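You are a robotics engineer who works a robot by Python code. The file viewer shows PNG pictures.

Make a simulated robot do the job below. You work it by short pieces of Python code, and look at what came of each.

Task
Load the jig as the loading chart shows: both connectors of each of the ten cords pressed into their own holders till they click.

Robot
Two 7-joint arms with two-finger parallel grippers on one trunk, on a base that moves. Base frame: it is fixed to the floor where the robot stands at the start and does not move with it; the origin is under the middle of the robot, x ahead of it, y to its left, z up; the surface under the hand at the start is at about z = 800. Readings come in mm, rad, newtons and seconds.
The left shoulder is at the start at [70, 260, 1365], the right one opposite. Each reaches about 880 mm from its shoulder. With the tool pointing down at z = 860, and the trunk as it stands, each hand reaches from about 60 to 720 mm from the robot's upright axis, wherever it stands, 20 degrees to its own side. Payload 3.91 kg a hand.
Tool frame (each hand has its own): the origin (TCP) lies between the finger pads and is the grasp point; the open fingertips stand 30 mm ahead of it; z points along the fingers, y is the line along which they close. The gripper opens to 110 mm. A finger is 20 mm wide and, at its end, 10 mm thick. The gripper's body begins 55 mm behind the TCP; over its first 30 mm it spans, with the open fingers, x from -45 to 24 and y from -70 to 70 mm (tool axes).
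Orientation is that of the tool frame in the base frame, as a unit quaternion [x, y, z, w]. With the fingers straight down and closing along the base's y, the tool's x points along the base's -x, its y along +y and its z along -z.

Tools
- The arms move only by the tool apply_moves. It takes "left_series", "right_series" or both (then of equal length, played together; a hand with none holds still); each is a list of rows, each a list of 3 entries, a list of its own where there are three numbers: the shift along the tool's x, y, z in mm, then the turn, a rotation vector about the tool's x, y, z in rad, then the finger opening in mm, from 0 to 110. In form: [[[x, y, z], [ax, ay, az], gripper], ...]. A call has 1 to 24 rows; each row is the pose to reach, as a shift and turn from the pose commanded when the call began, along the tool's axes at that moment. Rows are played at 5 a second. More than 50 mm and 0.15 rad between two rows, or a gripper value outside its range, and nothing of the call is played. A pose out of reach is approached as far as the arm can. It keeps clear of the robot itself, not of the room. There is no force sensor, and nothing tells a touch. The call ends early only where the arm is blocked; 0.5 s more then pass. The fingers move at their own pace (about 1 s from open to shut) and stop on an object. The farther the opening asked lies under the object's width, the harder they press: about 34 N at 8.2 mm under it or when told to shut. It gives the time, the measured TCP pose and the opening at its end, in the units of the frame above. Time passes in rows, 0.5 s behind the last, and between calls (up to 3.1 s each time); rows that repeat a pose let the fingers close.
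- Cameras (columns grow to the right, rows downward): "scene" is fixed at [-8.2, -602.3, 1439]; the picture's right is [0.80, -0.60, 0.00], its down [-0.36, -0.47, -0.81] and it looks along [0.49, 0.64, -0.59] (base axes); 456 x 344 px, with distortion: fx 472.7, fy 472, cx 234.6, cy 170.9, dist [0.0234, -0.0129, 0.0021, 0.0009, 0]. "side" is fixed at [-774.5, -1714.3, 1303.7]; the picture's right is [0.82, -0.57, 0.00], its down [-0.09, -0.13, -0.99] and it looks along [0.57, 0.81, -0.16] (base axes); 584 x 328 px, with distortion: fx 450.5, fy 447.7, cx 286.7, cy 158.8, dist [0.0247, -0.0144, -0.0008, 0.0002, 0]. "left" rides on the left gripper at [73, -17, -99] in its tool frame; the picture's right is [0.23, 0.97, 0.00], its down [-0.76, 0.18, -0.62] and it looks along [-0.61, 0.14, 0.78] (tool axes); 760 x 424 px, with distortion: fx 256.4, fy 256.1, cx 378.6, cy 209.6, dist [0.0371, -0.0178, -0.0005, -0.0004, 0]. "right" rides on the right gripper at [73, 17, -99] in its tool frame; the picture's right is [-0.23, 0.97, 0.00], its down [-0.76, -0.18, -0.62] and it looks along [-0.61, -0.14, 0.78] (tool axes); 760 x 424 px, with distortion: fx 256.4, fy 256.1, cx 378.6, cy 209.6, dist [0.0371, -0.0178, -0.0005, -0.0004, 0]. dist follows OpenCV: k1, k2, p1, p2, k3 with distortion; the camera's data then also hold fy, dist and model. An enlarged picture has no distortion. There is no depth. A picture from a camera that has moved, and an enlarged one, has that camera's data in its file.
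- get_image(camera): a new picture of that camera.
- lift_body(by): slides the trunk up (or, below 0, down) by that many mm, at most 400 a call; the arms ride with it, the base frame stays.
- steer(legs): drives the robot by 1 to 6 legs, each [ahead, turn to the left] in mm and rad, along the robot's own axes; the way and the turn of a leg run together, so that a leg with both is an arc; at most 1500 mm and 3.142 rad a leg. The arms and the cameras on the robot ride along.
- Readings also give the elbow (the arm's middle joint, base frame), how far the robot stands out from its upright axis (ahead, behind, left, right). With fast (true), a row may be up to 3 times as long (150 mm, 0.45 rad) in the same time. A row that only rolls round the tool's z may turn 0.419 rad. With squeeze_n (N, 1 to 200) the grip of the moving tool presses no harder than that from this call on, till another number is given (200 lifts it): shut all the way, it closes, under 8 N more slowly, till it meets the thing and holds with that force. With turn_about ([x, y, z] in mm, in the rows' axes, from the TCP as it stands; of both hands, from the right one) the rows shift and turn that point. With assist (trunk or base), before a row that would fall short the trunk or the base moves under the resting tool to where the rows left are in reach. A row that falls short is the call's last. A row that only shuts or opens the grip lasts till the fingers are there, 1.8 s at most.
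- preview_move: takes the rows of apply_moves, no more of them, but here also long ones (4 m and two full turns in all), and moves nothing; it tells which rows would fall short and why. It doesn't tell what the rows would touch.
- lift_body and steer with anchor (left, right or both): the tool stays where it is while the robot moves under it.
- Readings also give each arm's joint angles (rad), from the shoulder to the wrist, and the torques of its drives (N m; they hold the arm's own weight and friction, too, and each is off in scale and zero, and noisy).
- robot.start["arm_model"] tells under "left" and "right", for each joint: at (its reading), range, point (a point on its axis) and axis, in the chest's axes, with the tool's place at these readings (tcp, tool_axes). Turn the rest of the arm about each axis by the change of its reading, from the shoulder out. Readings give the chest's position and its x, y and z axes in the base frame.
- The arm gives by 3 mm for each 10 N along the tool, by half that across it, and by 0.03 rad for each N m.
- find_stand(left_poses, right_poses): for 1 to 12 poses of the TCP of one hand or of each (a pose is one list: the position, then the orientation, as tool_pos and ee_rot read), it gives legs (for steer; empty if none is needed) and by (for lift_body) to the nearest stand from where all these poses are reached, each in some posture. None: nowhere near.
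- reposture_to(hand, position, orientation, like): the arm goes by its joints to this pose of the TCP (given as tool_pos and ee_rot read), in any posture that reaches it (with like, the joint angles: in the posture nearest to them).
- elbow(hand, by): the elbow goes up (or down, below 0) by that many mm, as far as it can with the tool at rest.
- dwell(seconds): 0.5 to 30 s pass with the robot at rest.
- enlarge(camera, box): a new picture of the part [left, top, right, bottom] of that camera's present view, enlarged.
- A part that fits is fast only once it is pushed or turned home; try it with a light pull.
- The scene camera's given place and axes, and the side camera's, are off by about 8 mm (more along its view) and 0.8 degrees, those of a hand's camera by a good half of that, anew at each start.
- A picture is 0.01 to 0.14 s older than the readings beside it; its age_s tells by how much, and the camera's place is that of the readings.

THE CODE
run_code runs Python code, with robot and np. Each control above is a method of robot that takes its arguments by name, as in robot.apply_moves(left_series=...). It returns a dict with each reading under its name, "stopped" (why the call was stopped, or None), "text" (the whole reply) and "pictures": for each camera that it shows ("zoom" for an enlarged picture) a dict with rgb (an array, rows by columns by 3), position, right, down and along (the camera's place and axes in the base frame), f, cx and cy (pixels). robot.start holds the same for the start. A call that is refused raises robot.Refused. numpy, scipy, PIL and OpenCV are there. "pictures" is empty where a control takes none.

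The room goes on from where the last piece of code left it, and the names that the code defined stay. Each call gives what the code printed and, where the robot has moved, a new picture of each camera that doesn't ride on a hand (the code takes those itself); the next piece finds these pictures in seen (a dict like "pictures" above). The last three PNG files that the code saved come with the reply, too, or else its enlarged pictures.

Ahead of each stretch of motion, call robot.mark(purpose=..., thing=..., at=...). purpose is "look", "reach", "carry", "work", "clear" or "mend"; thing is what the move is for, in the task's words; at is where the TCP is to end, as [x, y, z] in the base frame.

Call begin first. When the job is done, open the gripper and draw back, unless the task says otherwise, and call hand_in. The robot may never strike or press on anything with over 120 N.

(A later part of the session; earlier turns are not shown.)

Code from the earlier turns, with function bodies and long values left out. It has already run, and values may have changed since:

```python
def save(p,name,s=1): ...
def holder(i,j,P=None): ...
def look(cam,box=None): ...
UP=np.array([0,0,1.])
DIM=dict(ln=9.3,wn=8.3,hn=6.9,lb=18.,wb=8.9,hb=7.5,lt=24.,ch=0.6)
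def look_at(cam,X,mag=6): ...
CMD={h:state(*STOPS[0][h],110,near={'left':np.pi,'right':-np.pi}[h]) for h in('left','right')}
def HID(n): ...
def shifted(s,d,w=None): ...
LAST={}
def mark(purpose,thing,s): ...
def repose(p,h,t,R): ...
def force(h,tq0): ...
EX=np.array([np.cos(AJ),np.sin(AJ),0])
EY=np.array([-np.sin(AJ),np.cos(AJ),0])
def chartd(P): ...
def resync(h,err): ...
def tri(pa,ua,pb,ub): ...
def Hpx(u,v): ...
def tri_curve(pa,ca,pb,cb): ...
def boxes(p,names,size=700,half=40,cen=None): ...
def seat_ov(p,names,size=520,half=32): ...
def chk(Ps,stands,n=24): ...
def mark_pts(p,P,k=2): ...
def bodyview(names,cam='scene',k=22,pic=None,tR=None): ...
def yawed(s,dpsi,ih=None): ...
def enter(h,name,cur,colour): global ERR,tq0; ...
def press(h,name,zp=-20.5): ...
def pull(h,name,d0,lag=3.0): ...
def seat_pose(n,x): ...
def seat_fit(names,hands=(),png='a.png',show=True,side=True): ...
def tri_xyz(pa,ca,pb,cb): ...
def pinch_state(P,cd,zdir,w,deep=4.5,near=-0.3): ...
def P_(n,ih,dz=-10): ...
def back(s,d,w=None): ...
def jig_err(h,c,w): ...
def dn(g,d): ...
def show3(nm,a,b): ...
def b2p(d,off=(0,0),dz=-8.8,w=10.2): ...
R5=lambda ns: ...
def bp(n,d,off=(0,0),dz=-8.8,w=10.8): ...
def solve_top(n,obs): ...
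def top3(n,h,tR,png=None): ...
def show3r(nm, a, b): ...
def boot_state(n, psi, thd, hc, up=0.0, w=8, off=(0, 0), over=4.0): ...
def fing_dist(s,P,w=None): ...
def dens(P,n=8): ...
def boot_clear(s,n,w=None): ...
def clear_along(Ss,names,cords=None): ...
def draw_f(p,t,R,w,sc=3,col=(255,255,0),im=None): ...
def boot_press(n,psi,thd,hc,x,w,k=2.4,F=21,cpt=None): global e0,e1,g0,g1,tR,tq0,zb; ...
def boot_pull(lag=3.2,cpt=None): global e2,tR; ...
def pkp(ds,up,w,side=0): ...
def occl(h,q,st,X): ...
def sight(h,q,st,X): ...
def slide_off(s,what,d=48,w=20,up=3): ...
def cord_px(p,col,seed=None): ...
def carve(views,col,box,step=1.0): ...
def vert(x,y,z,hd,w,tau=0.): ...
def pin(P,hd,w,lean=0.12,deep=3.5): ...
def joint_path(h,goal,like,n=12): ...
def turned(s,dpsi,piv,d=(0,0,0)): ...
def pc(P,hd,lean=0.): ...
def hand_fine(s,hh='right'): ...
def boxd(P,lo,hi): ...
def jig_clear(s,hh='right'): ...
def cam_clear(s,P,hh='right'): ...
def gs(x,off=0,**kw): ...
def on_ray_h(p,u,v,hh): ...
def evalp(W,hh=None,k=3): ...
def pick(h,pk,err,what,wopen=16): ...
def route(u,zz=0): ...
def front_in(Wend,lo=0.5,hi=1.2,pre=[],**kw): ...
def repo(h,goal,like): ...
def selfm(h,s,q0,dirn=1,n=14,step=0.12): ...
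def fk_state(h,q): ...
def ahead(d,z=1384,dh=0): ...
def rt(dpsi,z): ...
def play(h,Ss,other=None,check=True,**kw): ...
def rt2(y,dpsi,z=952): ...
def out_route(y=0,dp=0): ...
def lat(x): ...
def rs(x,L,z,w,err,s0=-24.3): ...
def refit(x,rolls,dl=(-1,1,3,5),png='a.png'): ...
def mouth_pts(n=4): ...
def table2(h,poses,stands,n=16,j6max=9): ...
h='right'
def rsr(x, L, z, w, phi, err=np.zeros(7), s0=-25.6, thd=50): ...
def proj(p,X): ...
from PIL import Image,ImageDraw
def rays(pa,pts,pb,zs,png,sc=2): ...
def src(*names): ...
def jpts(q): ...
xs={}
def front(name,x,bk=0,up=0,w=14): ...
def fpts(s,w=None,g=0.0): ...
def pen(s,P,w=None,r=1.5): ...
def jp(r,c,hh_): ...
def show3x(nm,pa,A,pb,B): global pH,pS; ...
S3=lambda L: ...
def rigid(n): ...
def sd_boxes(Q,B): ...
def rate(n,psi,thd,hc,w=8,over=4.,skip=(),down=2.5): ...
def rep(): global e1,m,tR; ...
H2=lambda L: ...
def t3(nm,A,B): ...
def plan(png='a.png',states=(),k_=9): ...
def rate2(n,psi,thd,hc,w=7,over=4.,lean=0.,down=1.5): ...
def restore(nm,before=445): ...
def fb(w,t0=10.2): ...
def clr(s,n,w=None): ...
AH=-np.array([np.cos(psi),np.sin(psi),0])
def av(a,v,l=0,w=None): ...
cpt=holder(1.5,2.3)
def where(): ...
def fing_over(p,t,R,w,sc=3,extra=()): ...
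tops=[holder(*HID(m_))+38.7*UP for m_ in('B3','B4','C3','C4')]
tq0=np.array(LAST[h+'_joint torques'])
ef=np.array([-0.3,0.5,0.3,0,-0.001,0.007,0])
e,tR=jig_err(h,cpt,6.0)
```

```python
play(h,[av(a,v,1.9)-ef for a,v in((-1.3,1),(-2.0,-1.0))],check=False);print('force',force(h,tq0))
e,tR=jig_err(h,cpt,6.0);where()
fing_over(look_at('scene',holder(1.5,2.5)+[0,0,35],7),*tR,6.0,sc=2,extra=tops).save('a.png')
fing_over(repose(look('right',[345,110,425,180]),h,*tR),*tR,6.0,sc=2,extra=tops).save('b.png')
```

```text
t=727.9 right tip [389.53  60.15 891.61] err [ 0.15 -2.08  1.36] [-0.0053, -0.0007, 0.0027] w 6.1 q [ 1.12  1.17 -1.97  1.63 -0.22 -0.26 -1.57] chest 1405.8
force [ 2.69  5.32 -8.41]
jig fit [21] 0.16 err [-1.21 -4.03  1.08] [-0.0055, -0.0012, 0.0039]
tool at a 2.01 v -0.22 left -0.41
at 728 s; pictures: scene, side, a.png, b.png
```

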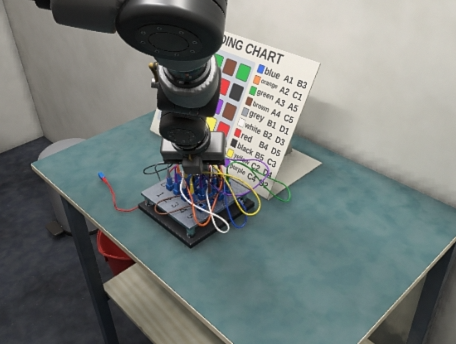

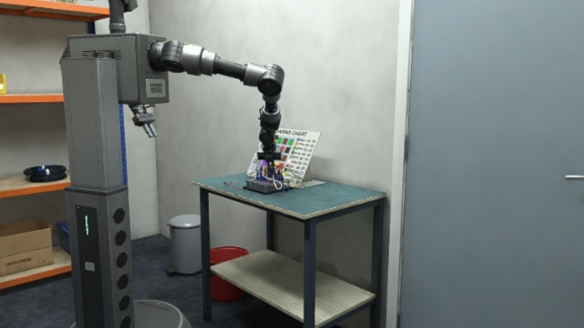

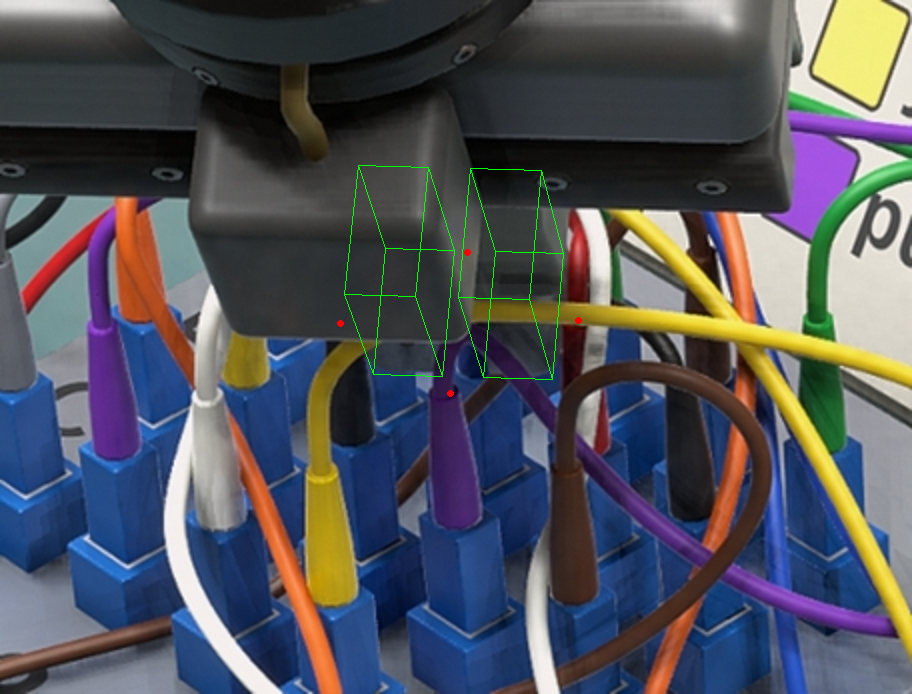

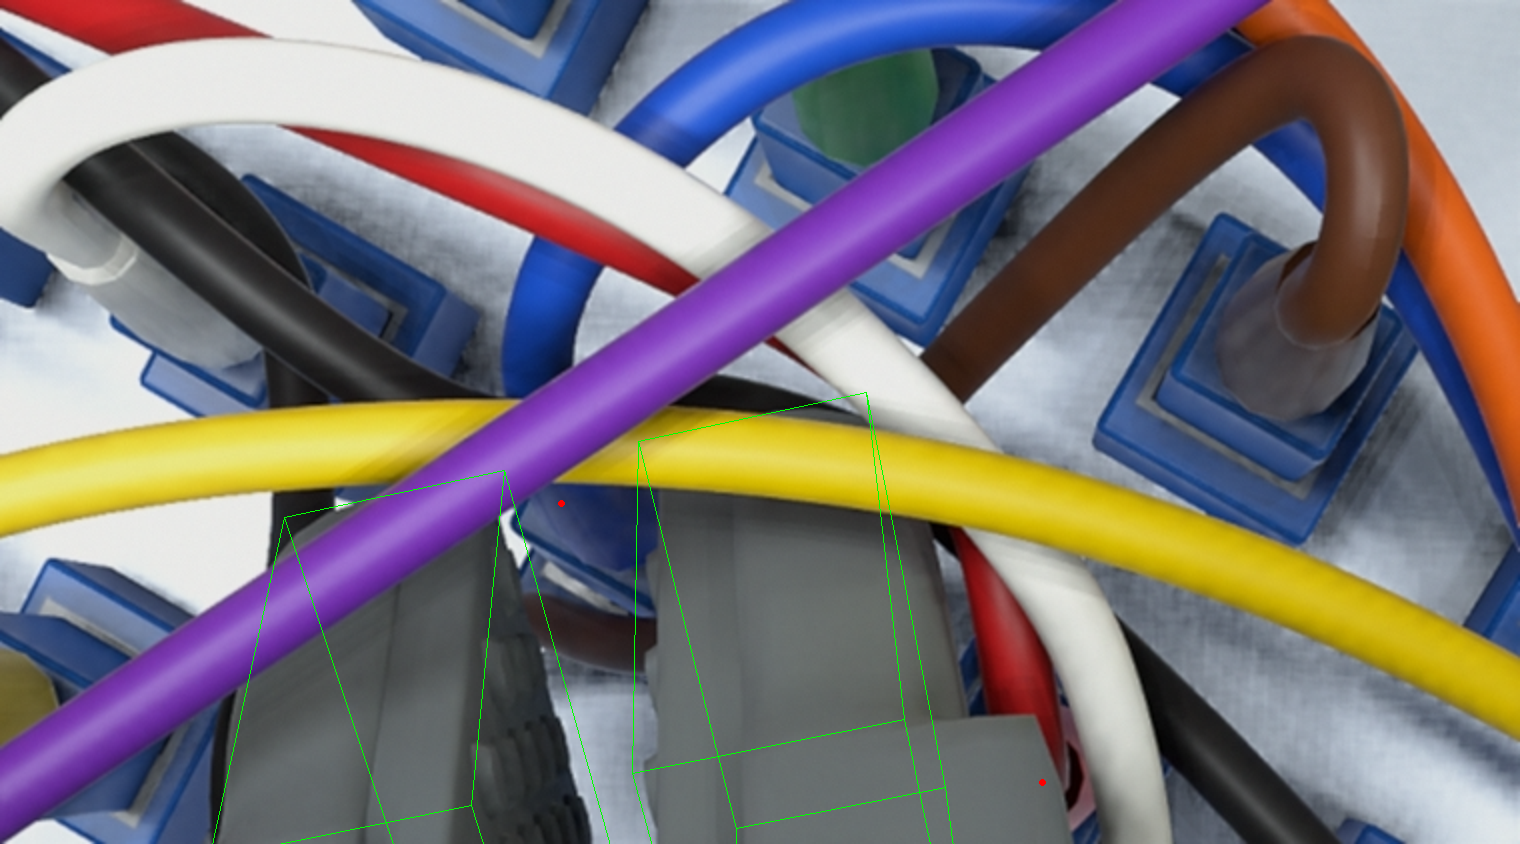

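```python
def conn_lines(p,n_,lean=(0,0,0),col='yellow',im=None,sc=2,gam=.55):
    if im is None: im=Image.fromarray(((p['rgb']/255.)**gam*255).astype(np.uint8)).resize((p['rgb'].shape[1]*sc,p['rgb'].shape[0]*sc),Image.BICUBIC)
    d=ImageDraw.Draw(im);H=holder(*HID(n_));lean=np.array(lean,float)
    P=lambda z,v:H+z*UP+v+np.r_[lean[:2]*(z+8)/46.7,lean[2]]
    for z,r in((38.7,2.2),(16.5,3.5)):
        q=(proj(p,np.array([P(z,r*(np.cos(a)*EX+np.sin(a)*EY)) for a in np.linspace(0,6.283,25)]))+.5)*sc-.5
        for u,v in q: d.ellipse([u-1.5,v-1.5,u+1.5,v+1.5],fill=col)
    q=(proj(p,np.array([P(16.5,a*DIM['hb']/2*EX+b*DIM['wb']/2*EY) for a,b in((1,1),(1,-1),(-1,-1),(-1,1),(1,1))]))+.5)*sc-.5;d.line([tuple(u) for u in q],fill=col)
    q=(proj(p,np.array([H+a*(DIM['hb']/2+.7)*EX+b*(DIM['wb']/2+.7)*EY for a,b in((1,1),(1,-1),(-1,-1),(-1,1),(1,1))]))+.5)*sc-.5;d.line([tuple(u) for u in q],fill='red')
    return im
pz=repose(look('right',[355,132,395,166]),h,*tR)
im=conn_lines(pz,'B3',xs['B3']);im=conn_lines(pz,'B3',xs['B3']-2.5*AH,'cyan',im);im.save('a.png')
conn_lines(pz,'A4').save('b.png')
```

```text
at 728 s; pictures: a.png, b.png
```

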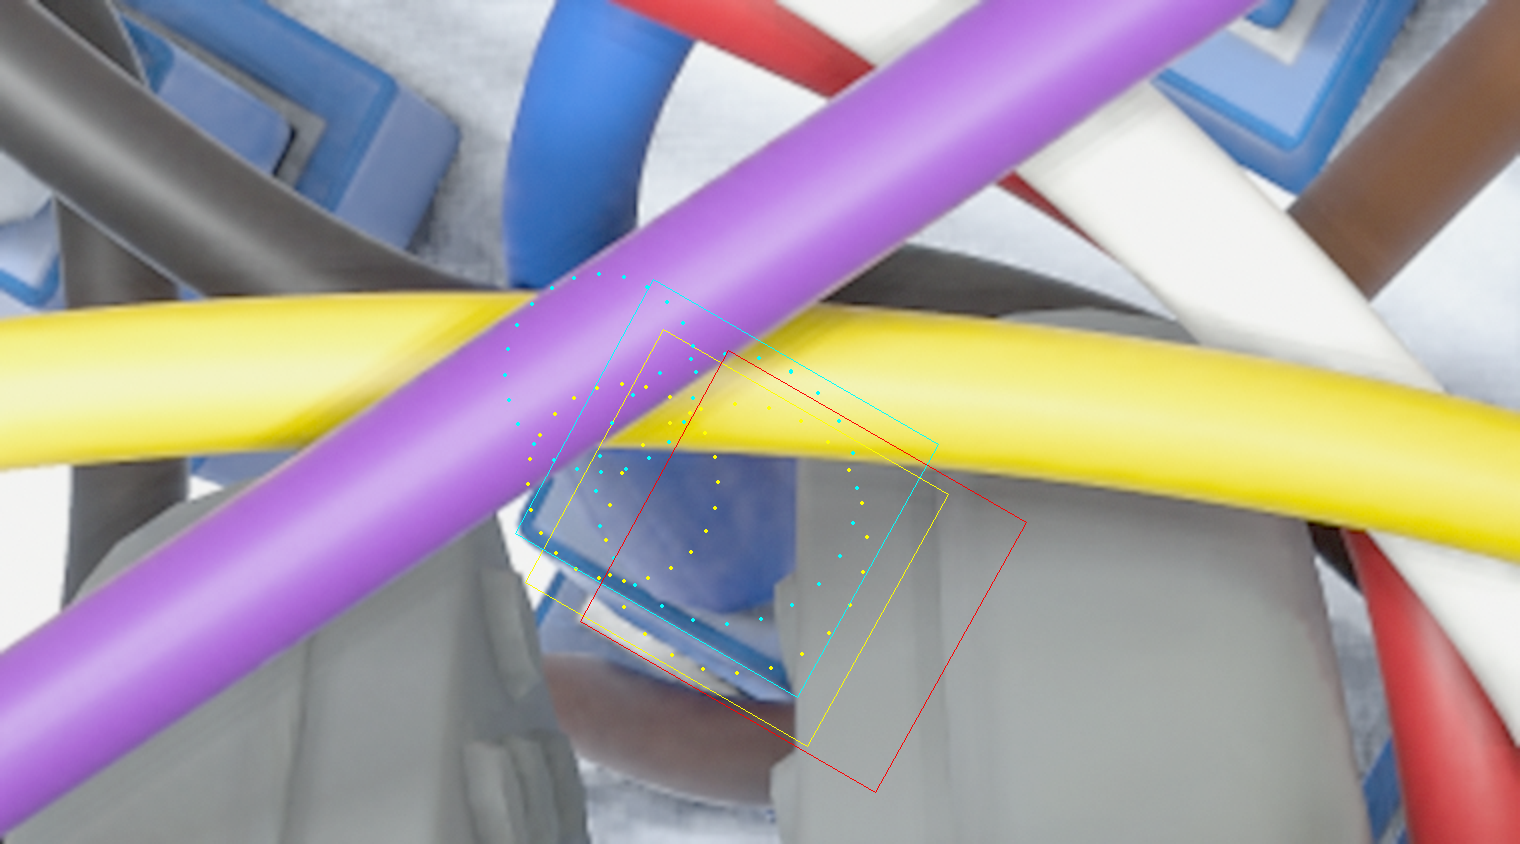

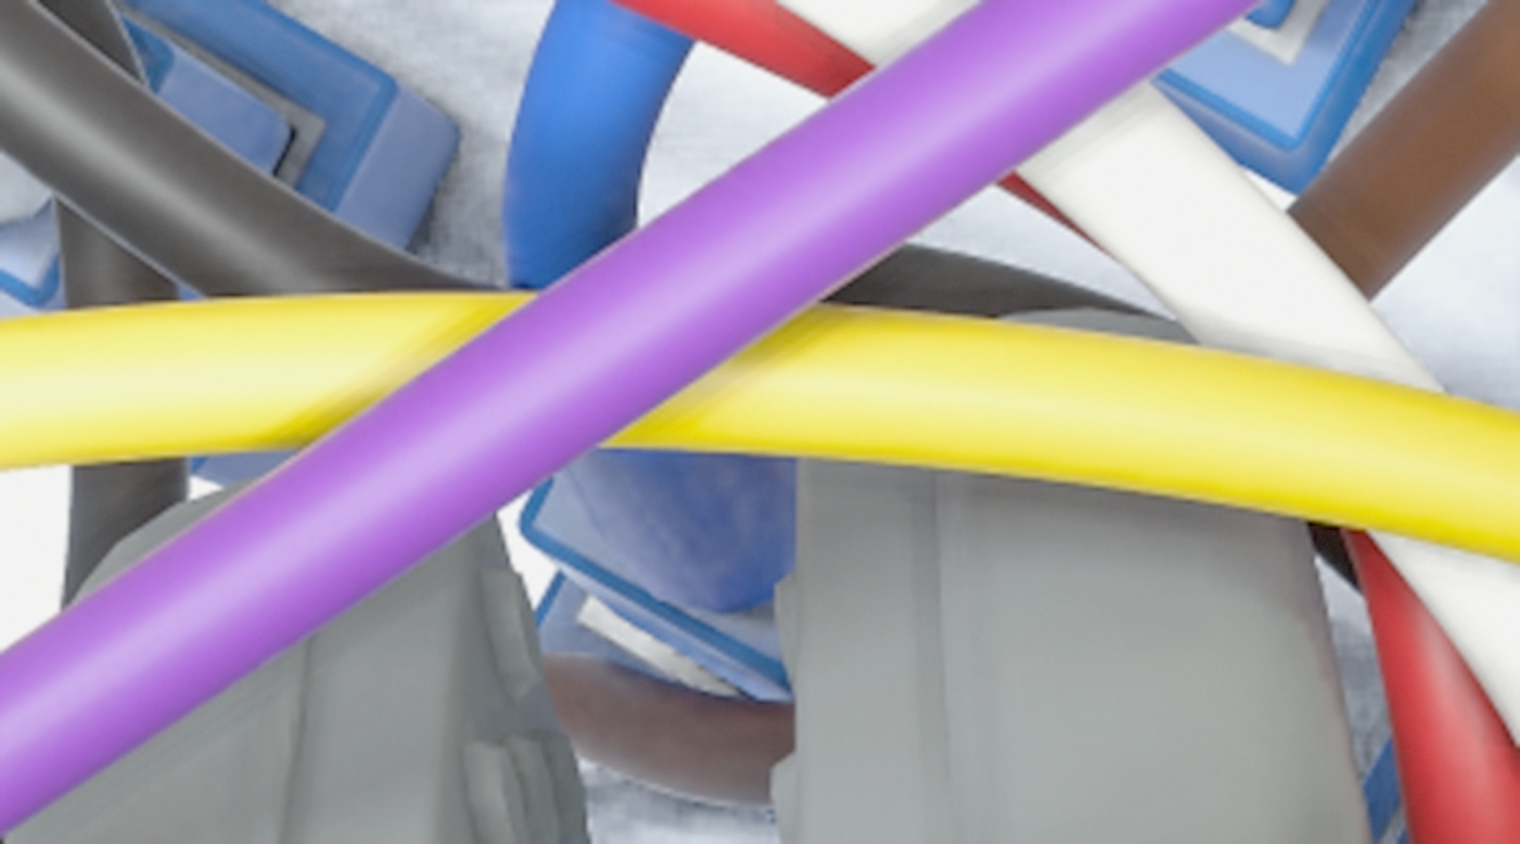

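```python
play(h,[av(a,v,2.5)-ef for a,v in((-1.7,-3),(-2.0,-5.2),(-3.4,-5.8),(-4.8,-5.8))],check=False);print('force',force(h,tq0))
e,tR=jig_err(h,cpt,6.0);where()
fing_over(look_at('scene',holder(1.5,2.5)+[0,0,30],7),*tR,6.0,sc=2,extra=tops).save('c.png')
fing_over(repose(look('right',[335,100,435,190]),h,*tR),*tR,6.0,sc=2,extra=tops).save('b.png')
pz=repose(look('right',[355,132,395,166]),h,*tR)
im=conn_lines(pz,'B3',xs['B3']);im=conn_lines(pz,'B3',xs['B3']-2.5*AH,'cyan',im);im.save('a.png')
```

```text
t=729.0 right tip [390.8   60.5  887.46] err [ 0.03 -4.23  2.01] [-0.0075, -0.0015, -0.0002] w 6.0 q [ 1.11  1.15 -1.97  1.61 -0.21 -0.26 -1.57] chest 1405.8
force [ 3.13  7.11 -9.1 ]
jig fit [15] 0.12 err [-1.1  -4.37  1.2 ] [-0.0067, -0.002, -0.0005]
tool at a -0.61 v -4.90 left -0.11
at 730 s; pictures: scene, side, c.png, b.png, a.png
```

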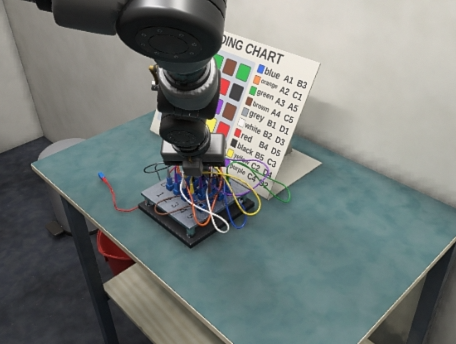

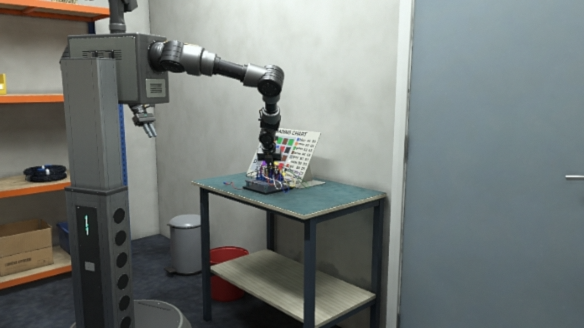

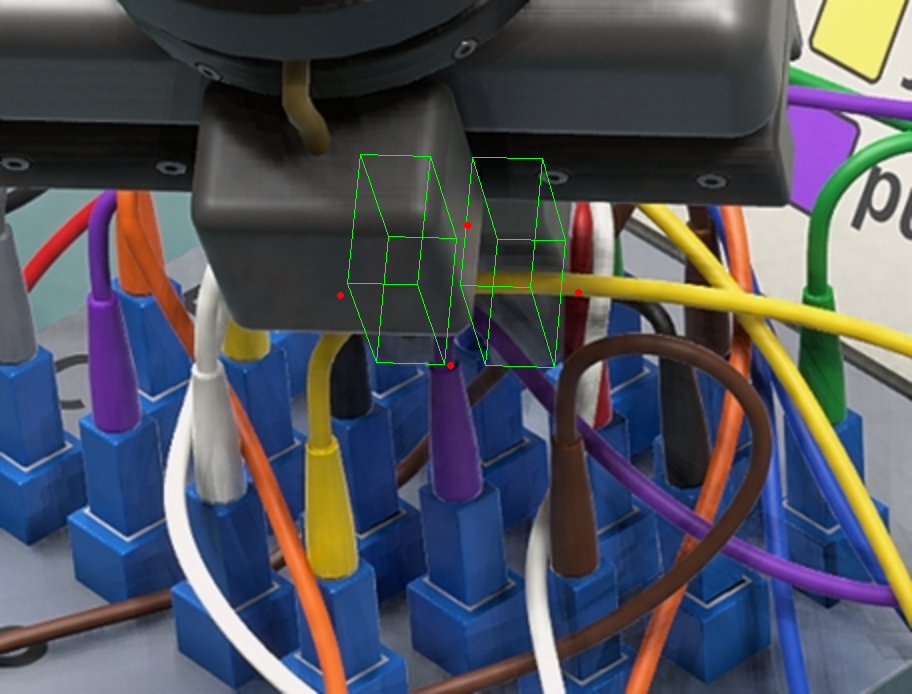

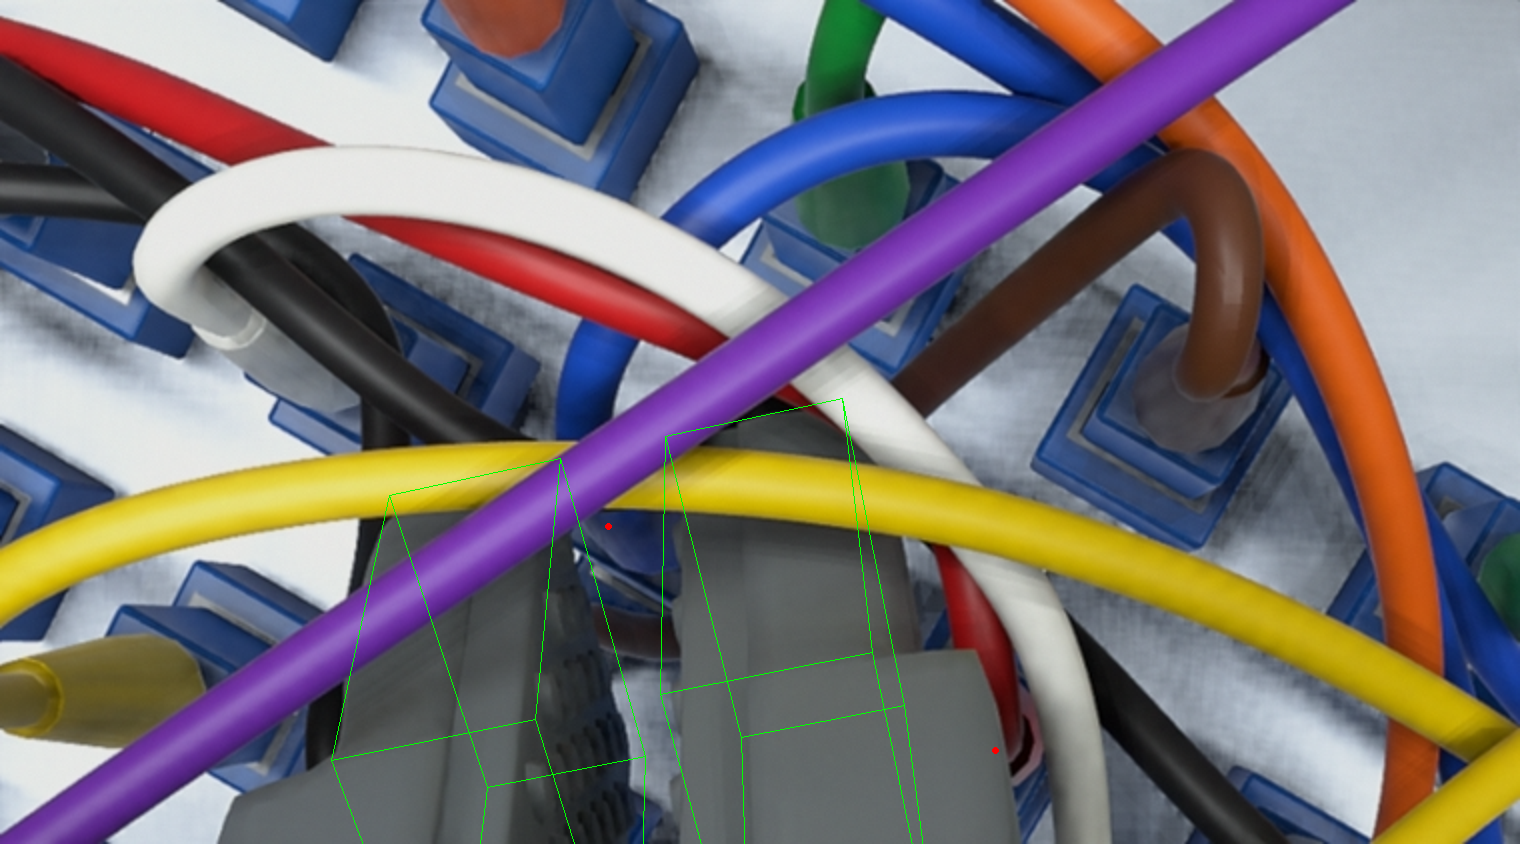

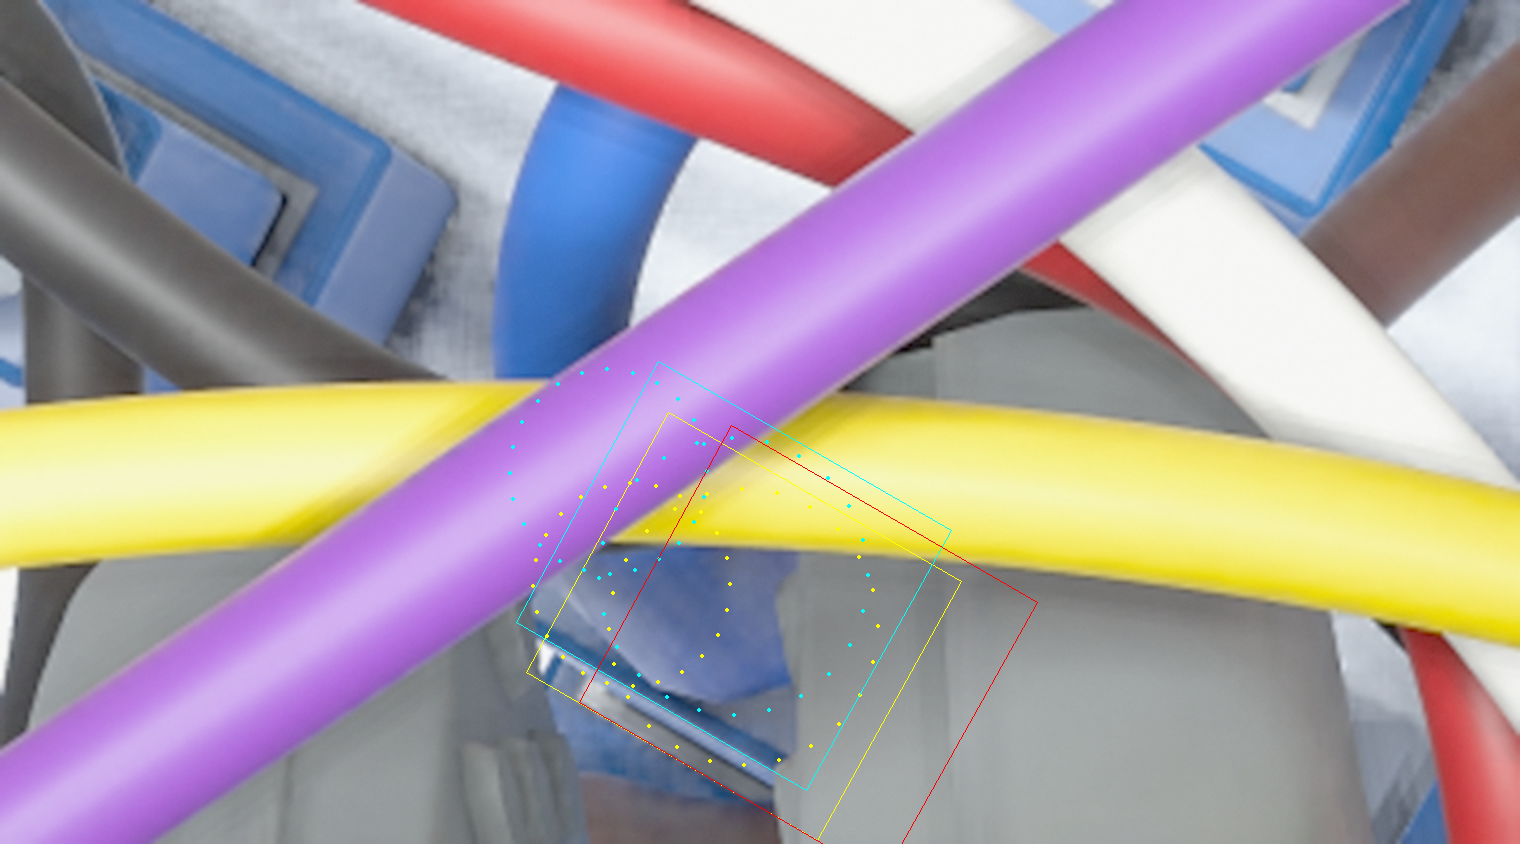

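```python
s=CMD[h].copy()
play(h,[shifted(s,0,0)],check=False,squeeze_n=200);print('force',force(h,tq0))
e,tR=jig_err(h,cpt,4.5);d_g=where()
pz=repose(look('right',[355,132,395,166]),h,*tR)
im=conn_lines(pz,'B3',xs['B3']);im=conn_lines(pz,'B3',xs['B3']-2.5*AH,'cyan',im);im.save('a.png')
```

```text
t=730.6 right tip [389.92  60.39 886.32] err [-0.85 -4.34  0.87] [-0.0044, -0.0057, 0.0037] w 4.0 q [ 1.11  1.15 -1.97  1.61 -0.22 -0.25 -1.57] chest 1405.8
force [ 1.79  6.21 -6.81]
jig fit [19] 0.2 err [-0.92 -4.08  1.04] [-0.0015, -0.0057, 0.0036]
tool at a -0.95 v -5.06 left -0.06
at 731 s; pictures: scene, side, a.png
```

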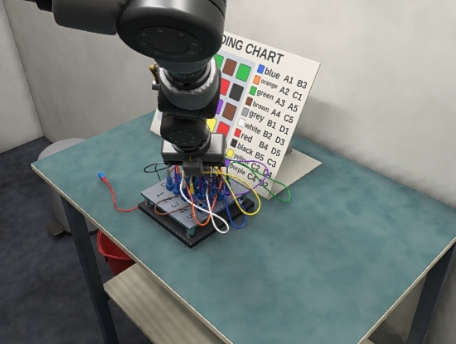

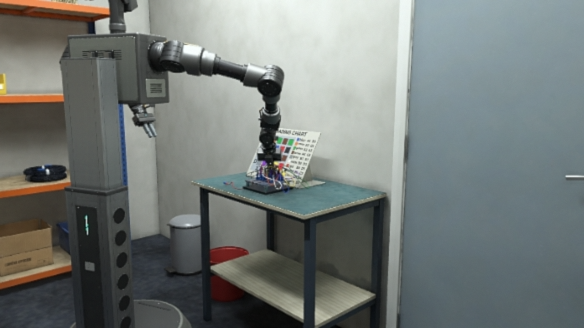

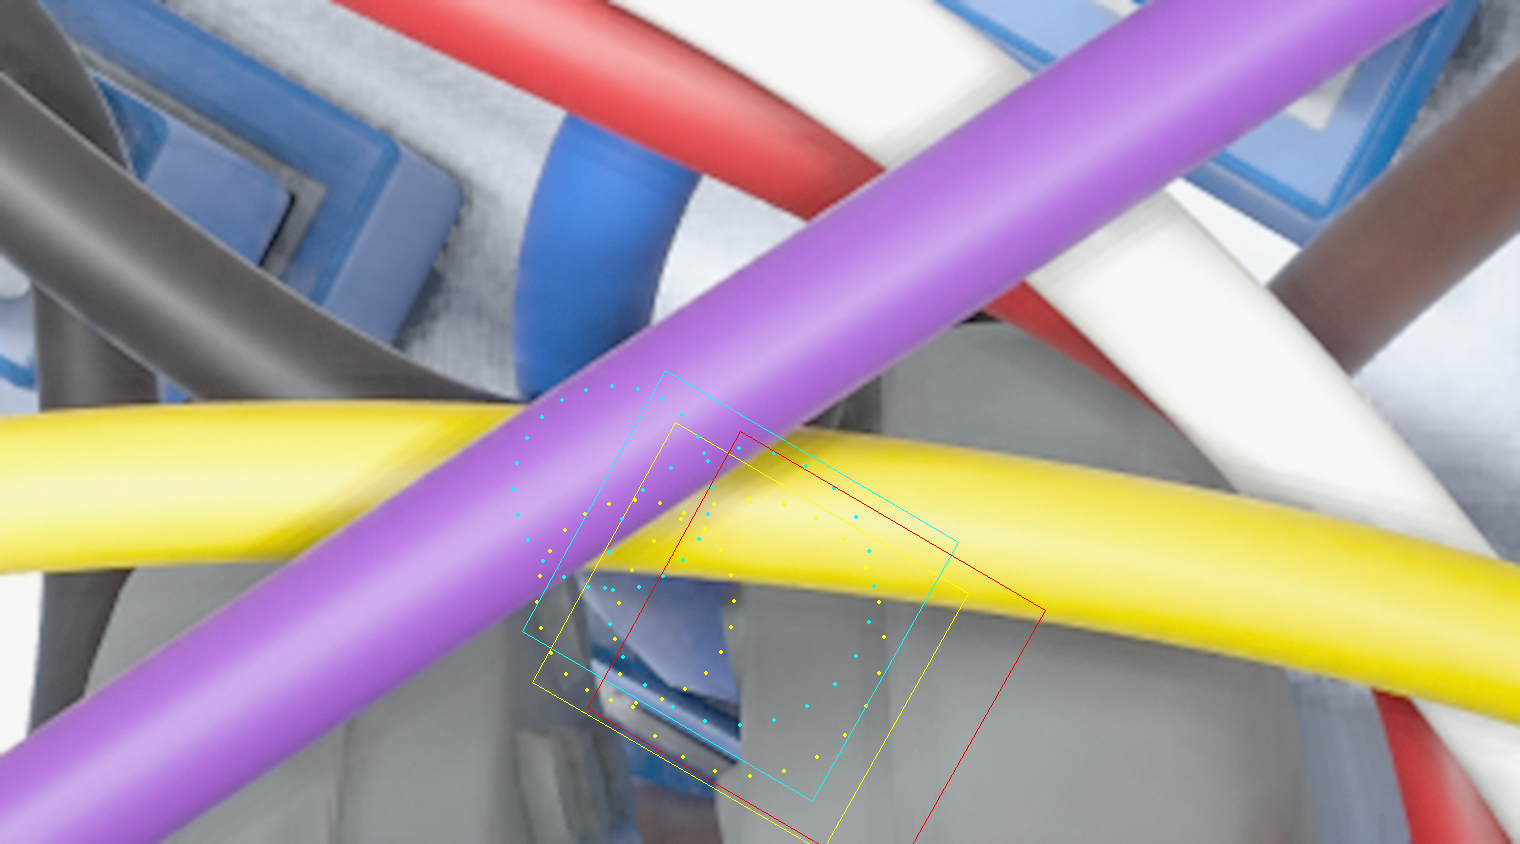

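```python
mark('work','blue connector in B3',av(2,-6))
tq1=np.array(LAST[h+'_joint torques'])
play(h,[av(a,v,l,0)-ef for a,v,l in((-2.8,-6,2.2),(-0.5,-7,1.8),(0.8,-8.5,1.5),(1.0,-10,1.5))],check=False);print('force',force(h,tq0),force(h,tq1))
e,tR=jig_err(h,cpt,4.5);where()
pz=repose(look('right',[355,132,395,166]),h,*tR)
im=conn_lines(pz,'B3',[0,0,0]);im.save('a.png')
```

```text
t=732.0 right tip [388.71  60.67 885.98] err [1.02 0.96 4.73] [-0.0054, 0.0119, 0.005] w 4.0 q [ 1.09  1.16 -1.97  1.62 -0.18 -0.25 -1.58] chest 1406.4
force [  0.13   1.43 -12.88] [-1.84 -4.92 -5.93]
jig fit [15] 0.12 err [ 0.55 -0.19  4.67] [-0.0043, 0.0117, 0.0046]
tool at a 0.96 v -5.63 left 0.41
at 732 s; pictures: scene, side, a.png
```

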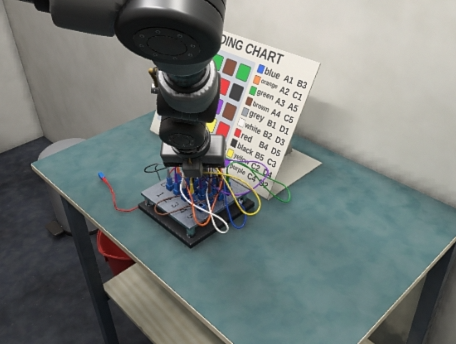

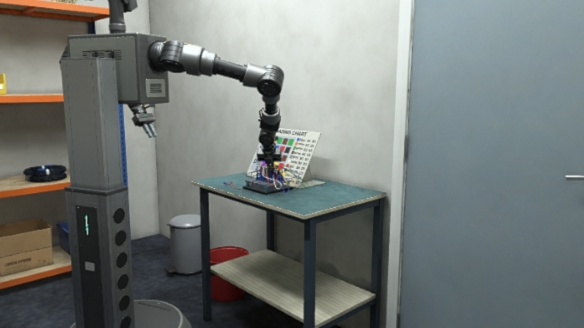

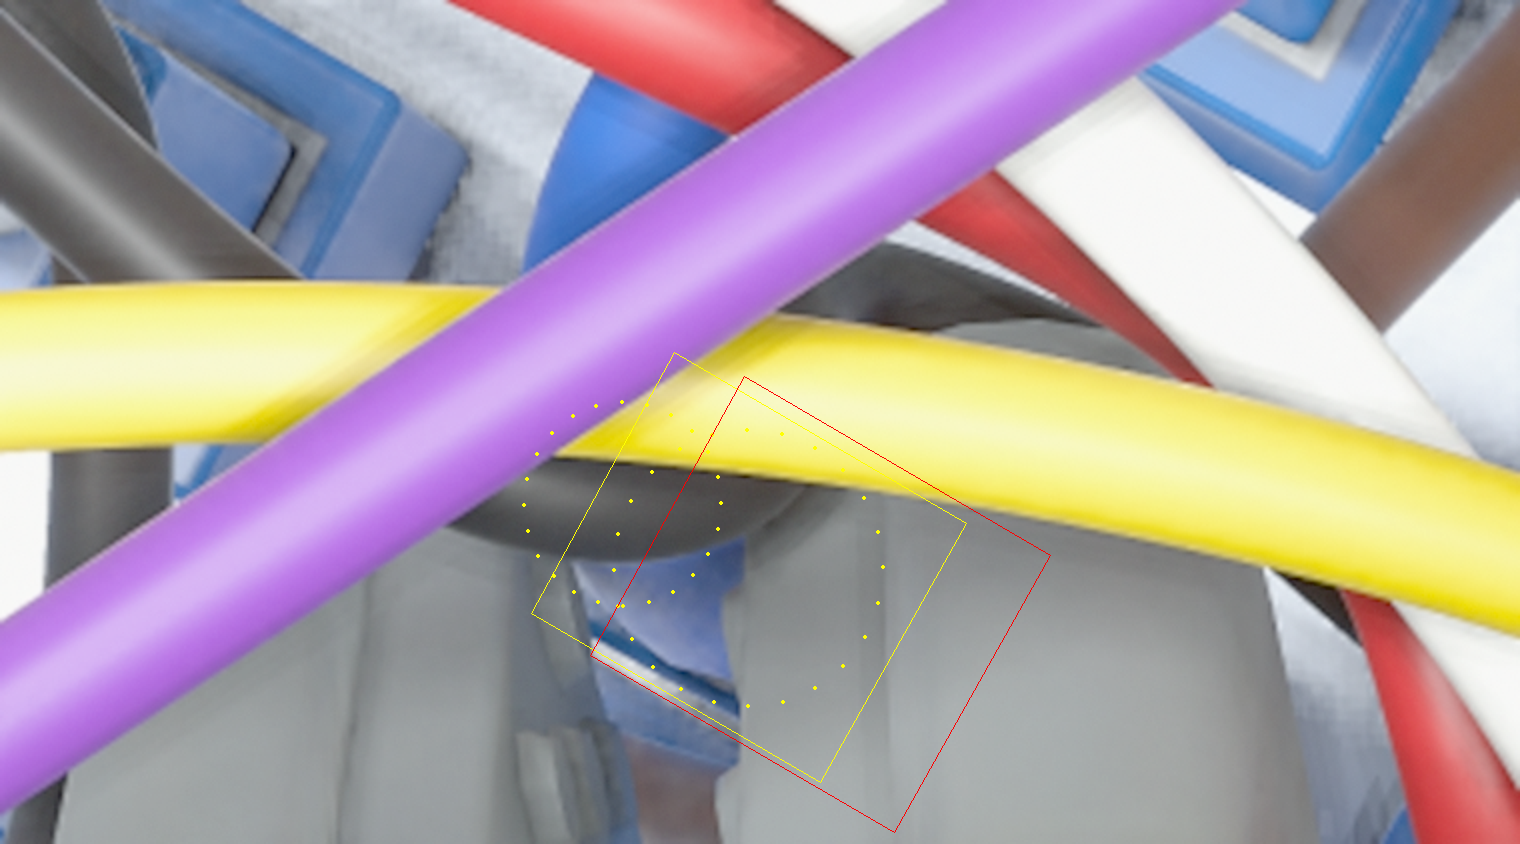

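```python
play(h,[av(a,v,l,0)-ef for a,v,l in((1.6,-12,1.5),(2.1,-14,1.5),(2.5,-15.8,1.5),(2.6,-16.5,1.5))],check=False);print('force',force(h,tq0),force(h,tq1))
e,tR=jig_err(h,cpt,4.5);d_p=where()
pz=repose(look('right',[355,132,395,166]),h,*tR)
im=conn_lines(pz,'B3',[0,0,0]);im.save('a.png')
save(look_at('scene',holder(1.2,2.6)+[0,0,12],9),'b.png',2)
```

```text
t=733.1 right tip [388.02  59.78 885.25] err [ 1.38  1.27 10.5 ] [-0.0088, 0.0237, 0.0006] w 4.0 q [ 1.08  1.16 -1.97  1.61 -0.16 -0.25 -1.59] chest 1407.3
force [ -1.4    0.69 -21.92] [ -3.49  -5.72 -14.93]
jig fit [13] 0.12 err [ 1.17  0.61 10.58] [-0.0085, 0.0237, 0.0005]
tool at a 1.54 v -6.22 left 0.47
at 733 s; pictures: scene, side, a.png, b.png
```

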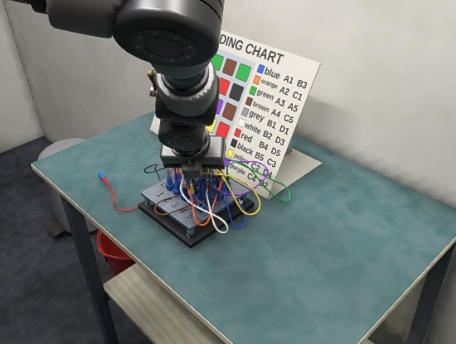

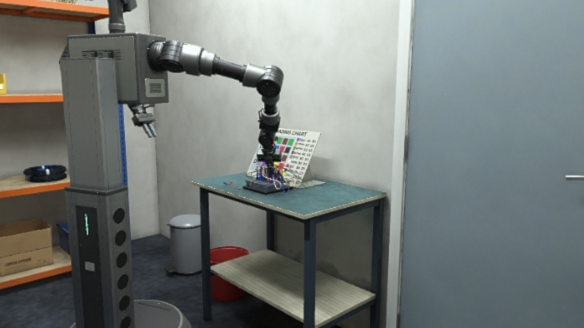

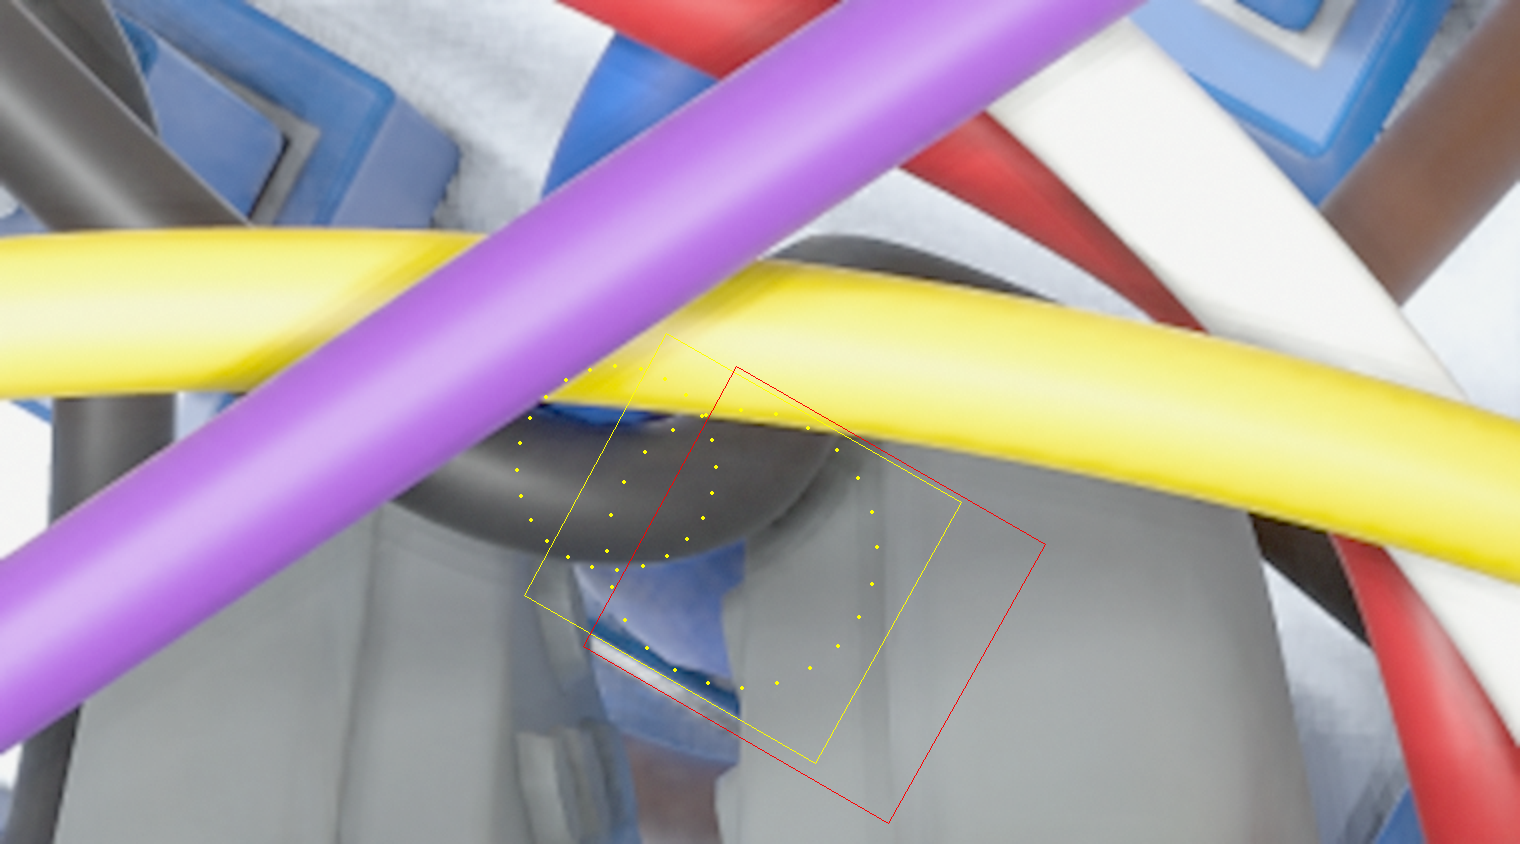

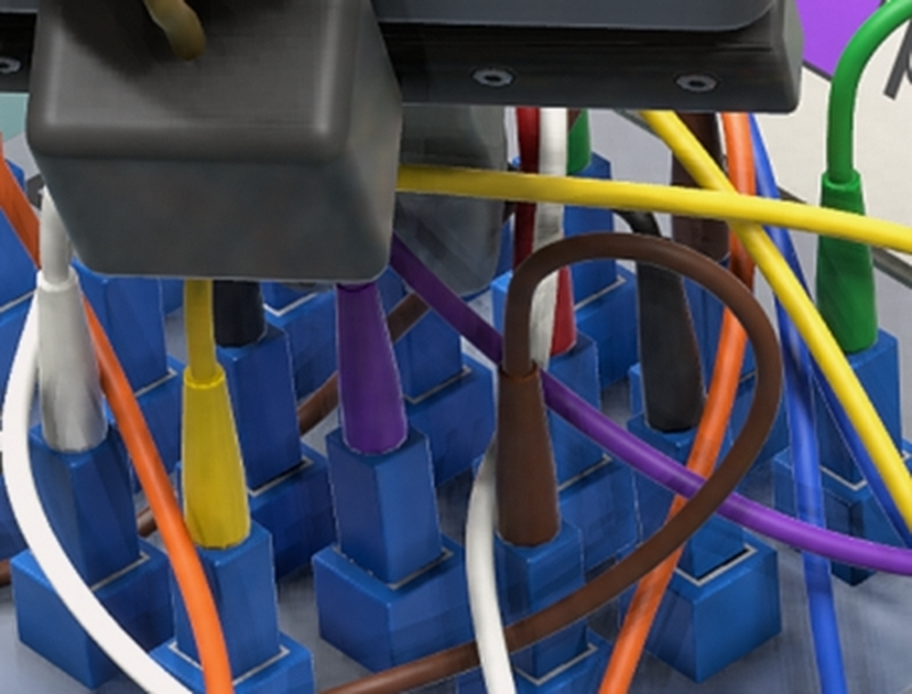

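```python
play(h,[av(a,v,l,0)-ef for a,v,l in((3.0,-18,1.4),(3.3,-19.5,1.4),(3.4,-20,1.4))],check=False);print('force',force(h,tq0),force(h,tq1))
e,tR=jig_err(h,cpt,4.5);d_p=where()
pz=repose(look('right',[355,132,395,166]),h,*tR)
im=conn_lines(pz,'B3',[0,0,0]);im.save('a.png')
save(look_at('scene',holder(1.2,2.6)+[0,0,12],9),'b.png',2)
```

```text
t=733.8 right tip [388.35  59.59 884.51] err [ 2.16  1.75 13.26] [-0.0079, 0.0312, 0.0015] w 4.0 q [ 1.08  1.16 -1.97  1.61 -0.15 -0.25 -1.59] chest 1406.7
force [  0.17   2.48 -29.33] [ -1.96  -3.95 -22.32]
jig fit [13] 0.08 err [ 1.66  1.24 13.56] [-0.008, 0.0311, 0.0016]
tool at a 1.55 v -6.74 left 0.42
at 734 s; pictures: scene, side, a.png, b.png
```

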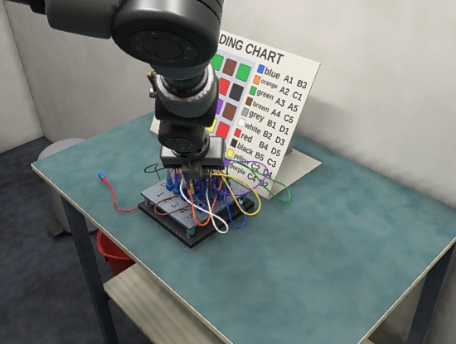

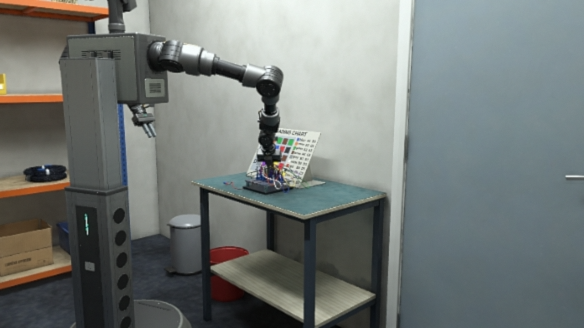

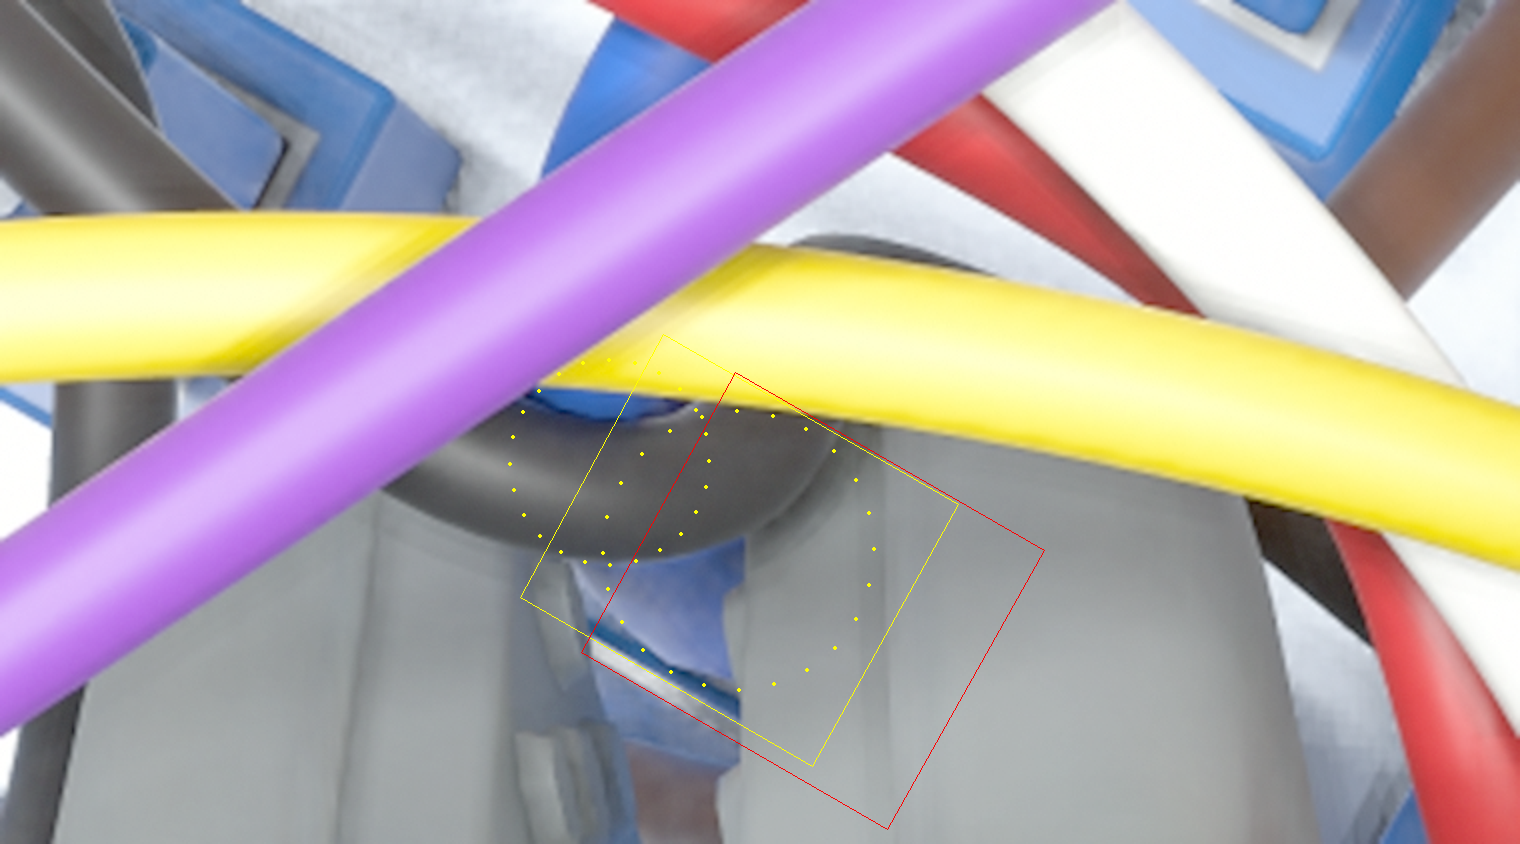

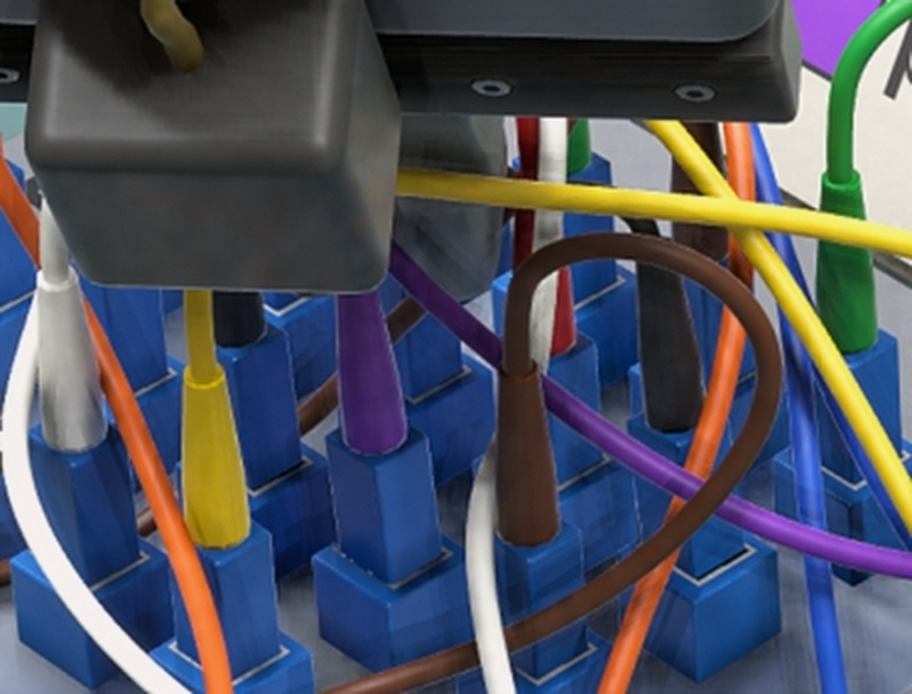

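```python
play(h,[av(a,v,l,0)-ef for a,v,l in((2.6,-15,1.4),(1.2,-9,1.3),(0.3,-5.5,1.2),(0,-3.5,1.2),(0,-3.5,1.2))],check=False);print('force',force(h,tq0),force(h,tq1))
e,tR=jig_err(h,cpt,4.5);d_u=where()
pz=repose(look('right',[355,132,395,166]),h,*tR)
im=conn_lines(pz,'B3',[0,0,0]);im.save('a.png')
save(look_at('scene',holder(1.2,2.6)+[0,0,12],9),'b.png',2)
```

```text
t=735.1 right tip [387.89  60.21 884.48] err [-0.7  -0.06 -3.27] [-0.0016, -0.0081, 0.007] w 3.9 q [ 1.1   1.16 -1.96  1.62 -0.22 -0.25 -1.57] chest 1406.6
force [2.53 1.86 3.13] [ 0.75 -4.36  9.93]
jig fit [16] 0.12 err [-0.64 -1.73 -2.71] [-0.0021, -0.0082, 0.0073]
tool at a 1.90 v -6.51 left -0.02
at 735 s; pictures: scene, side, a.png, b.png
```

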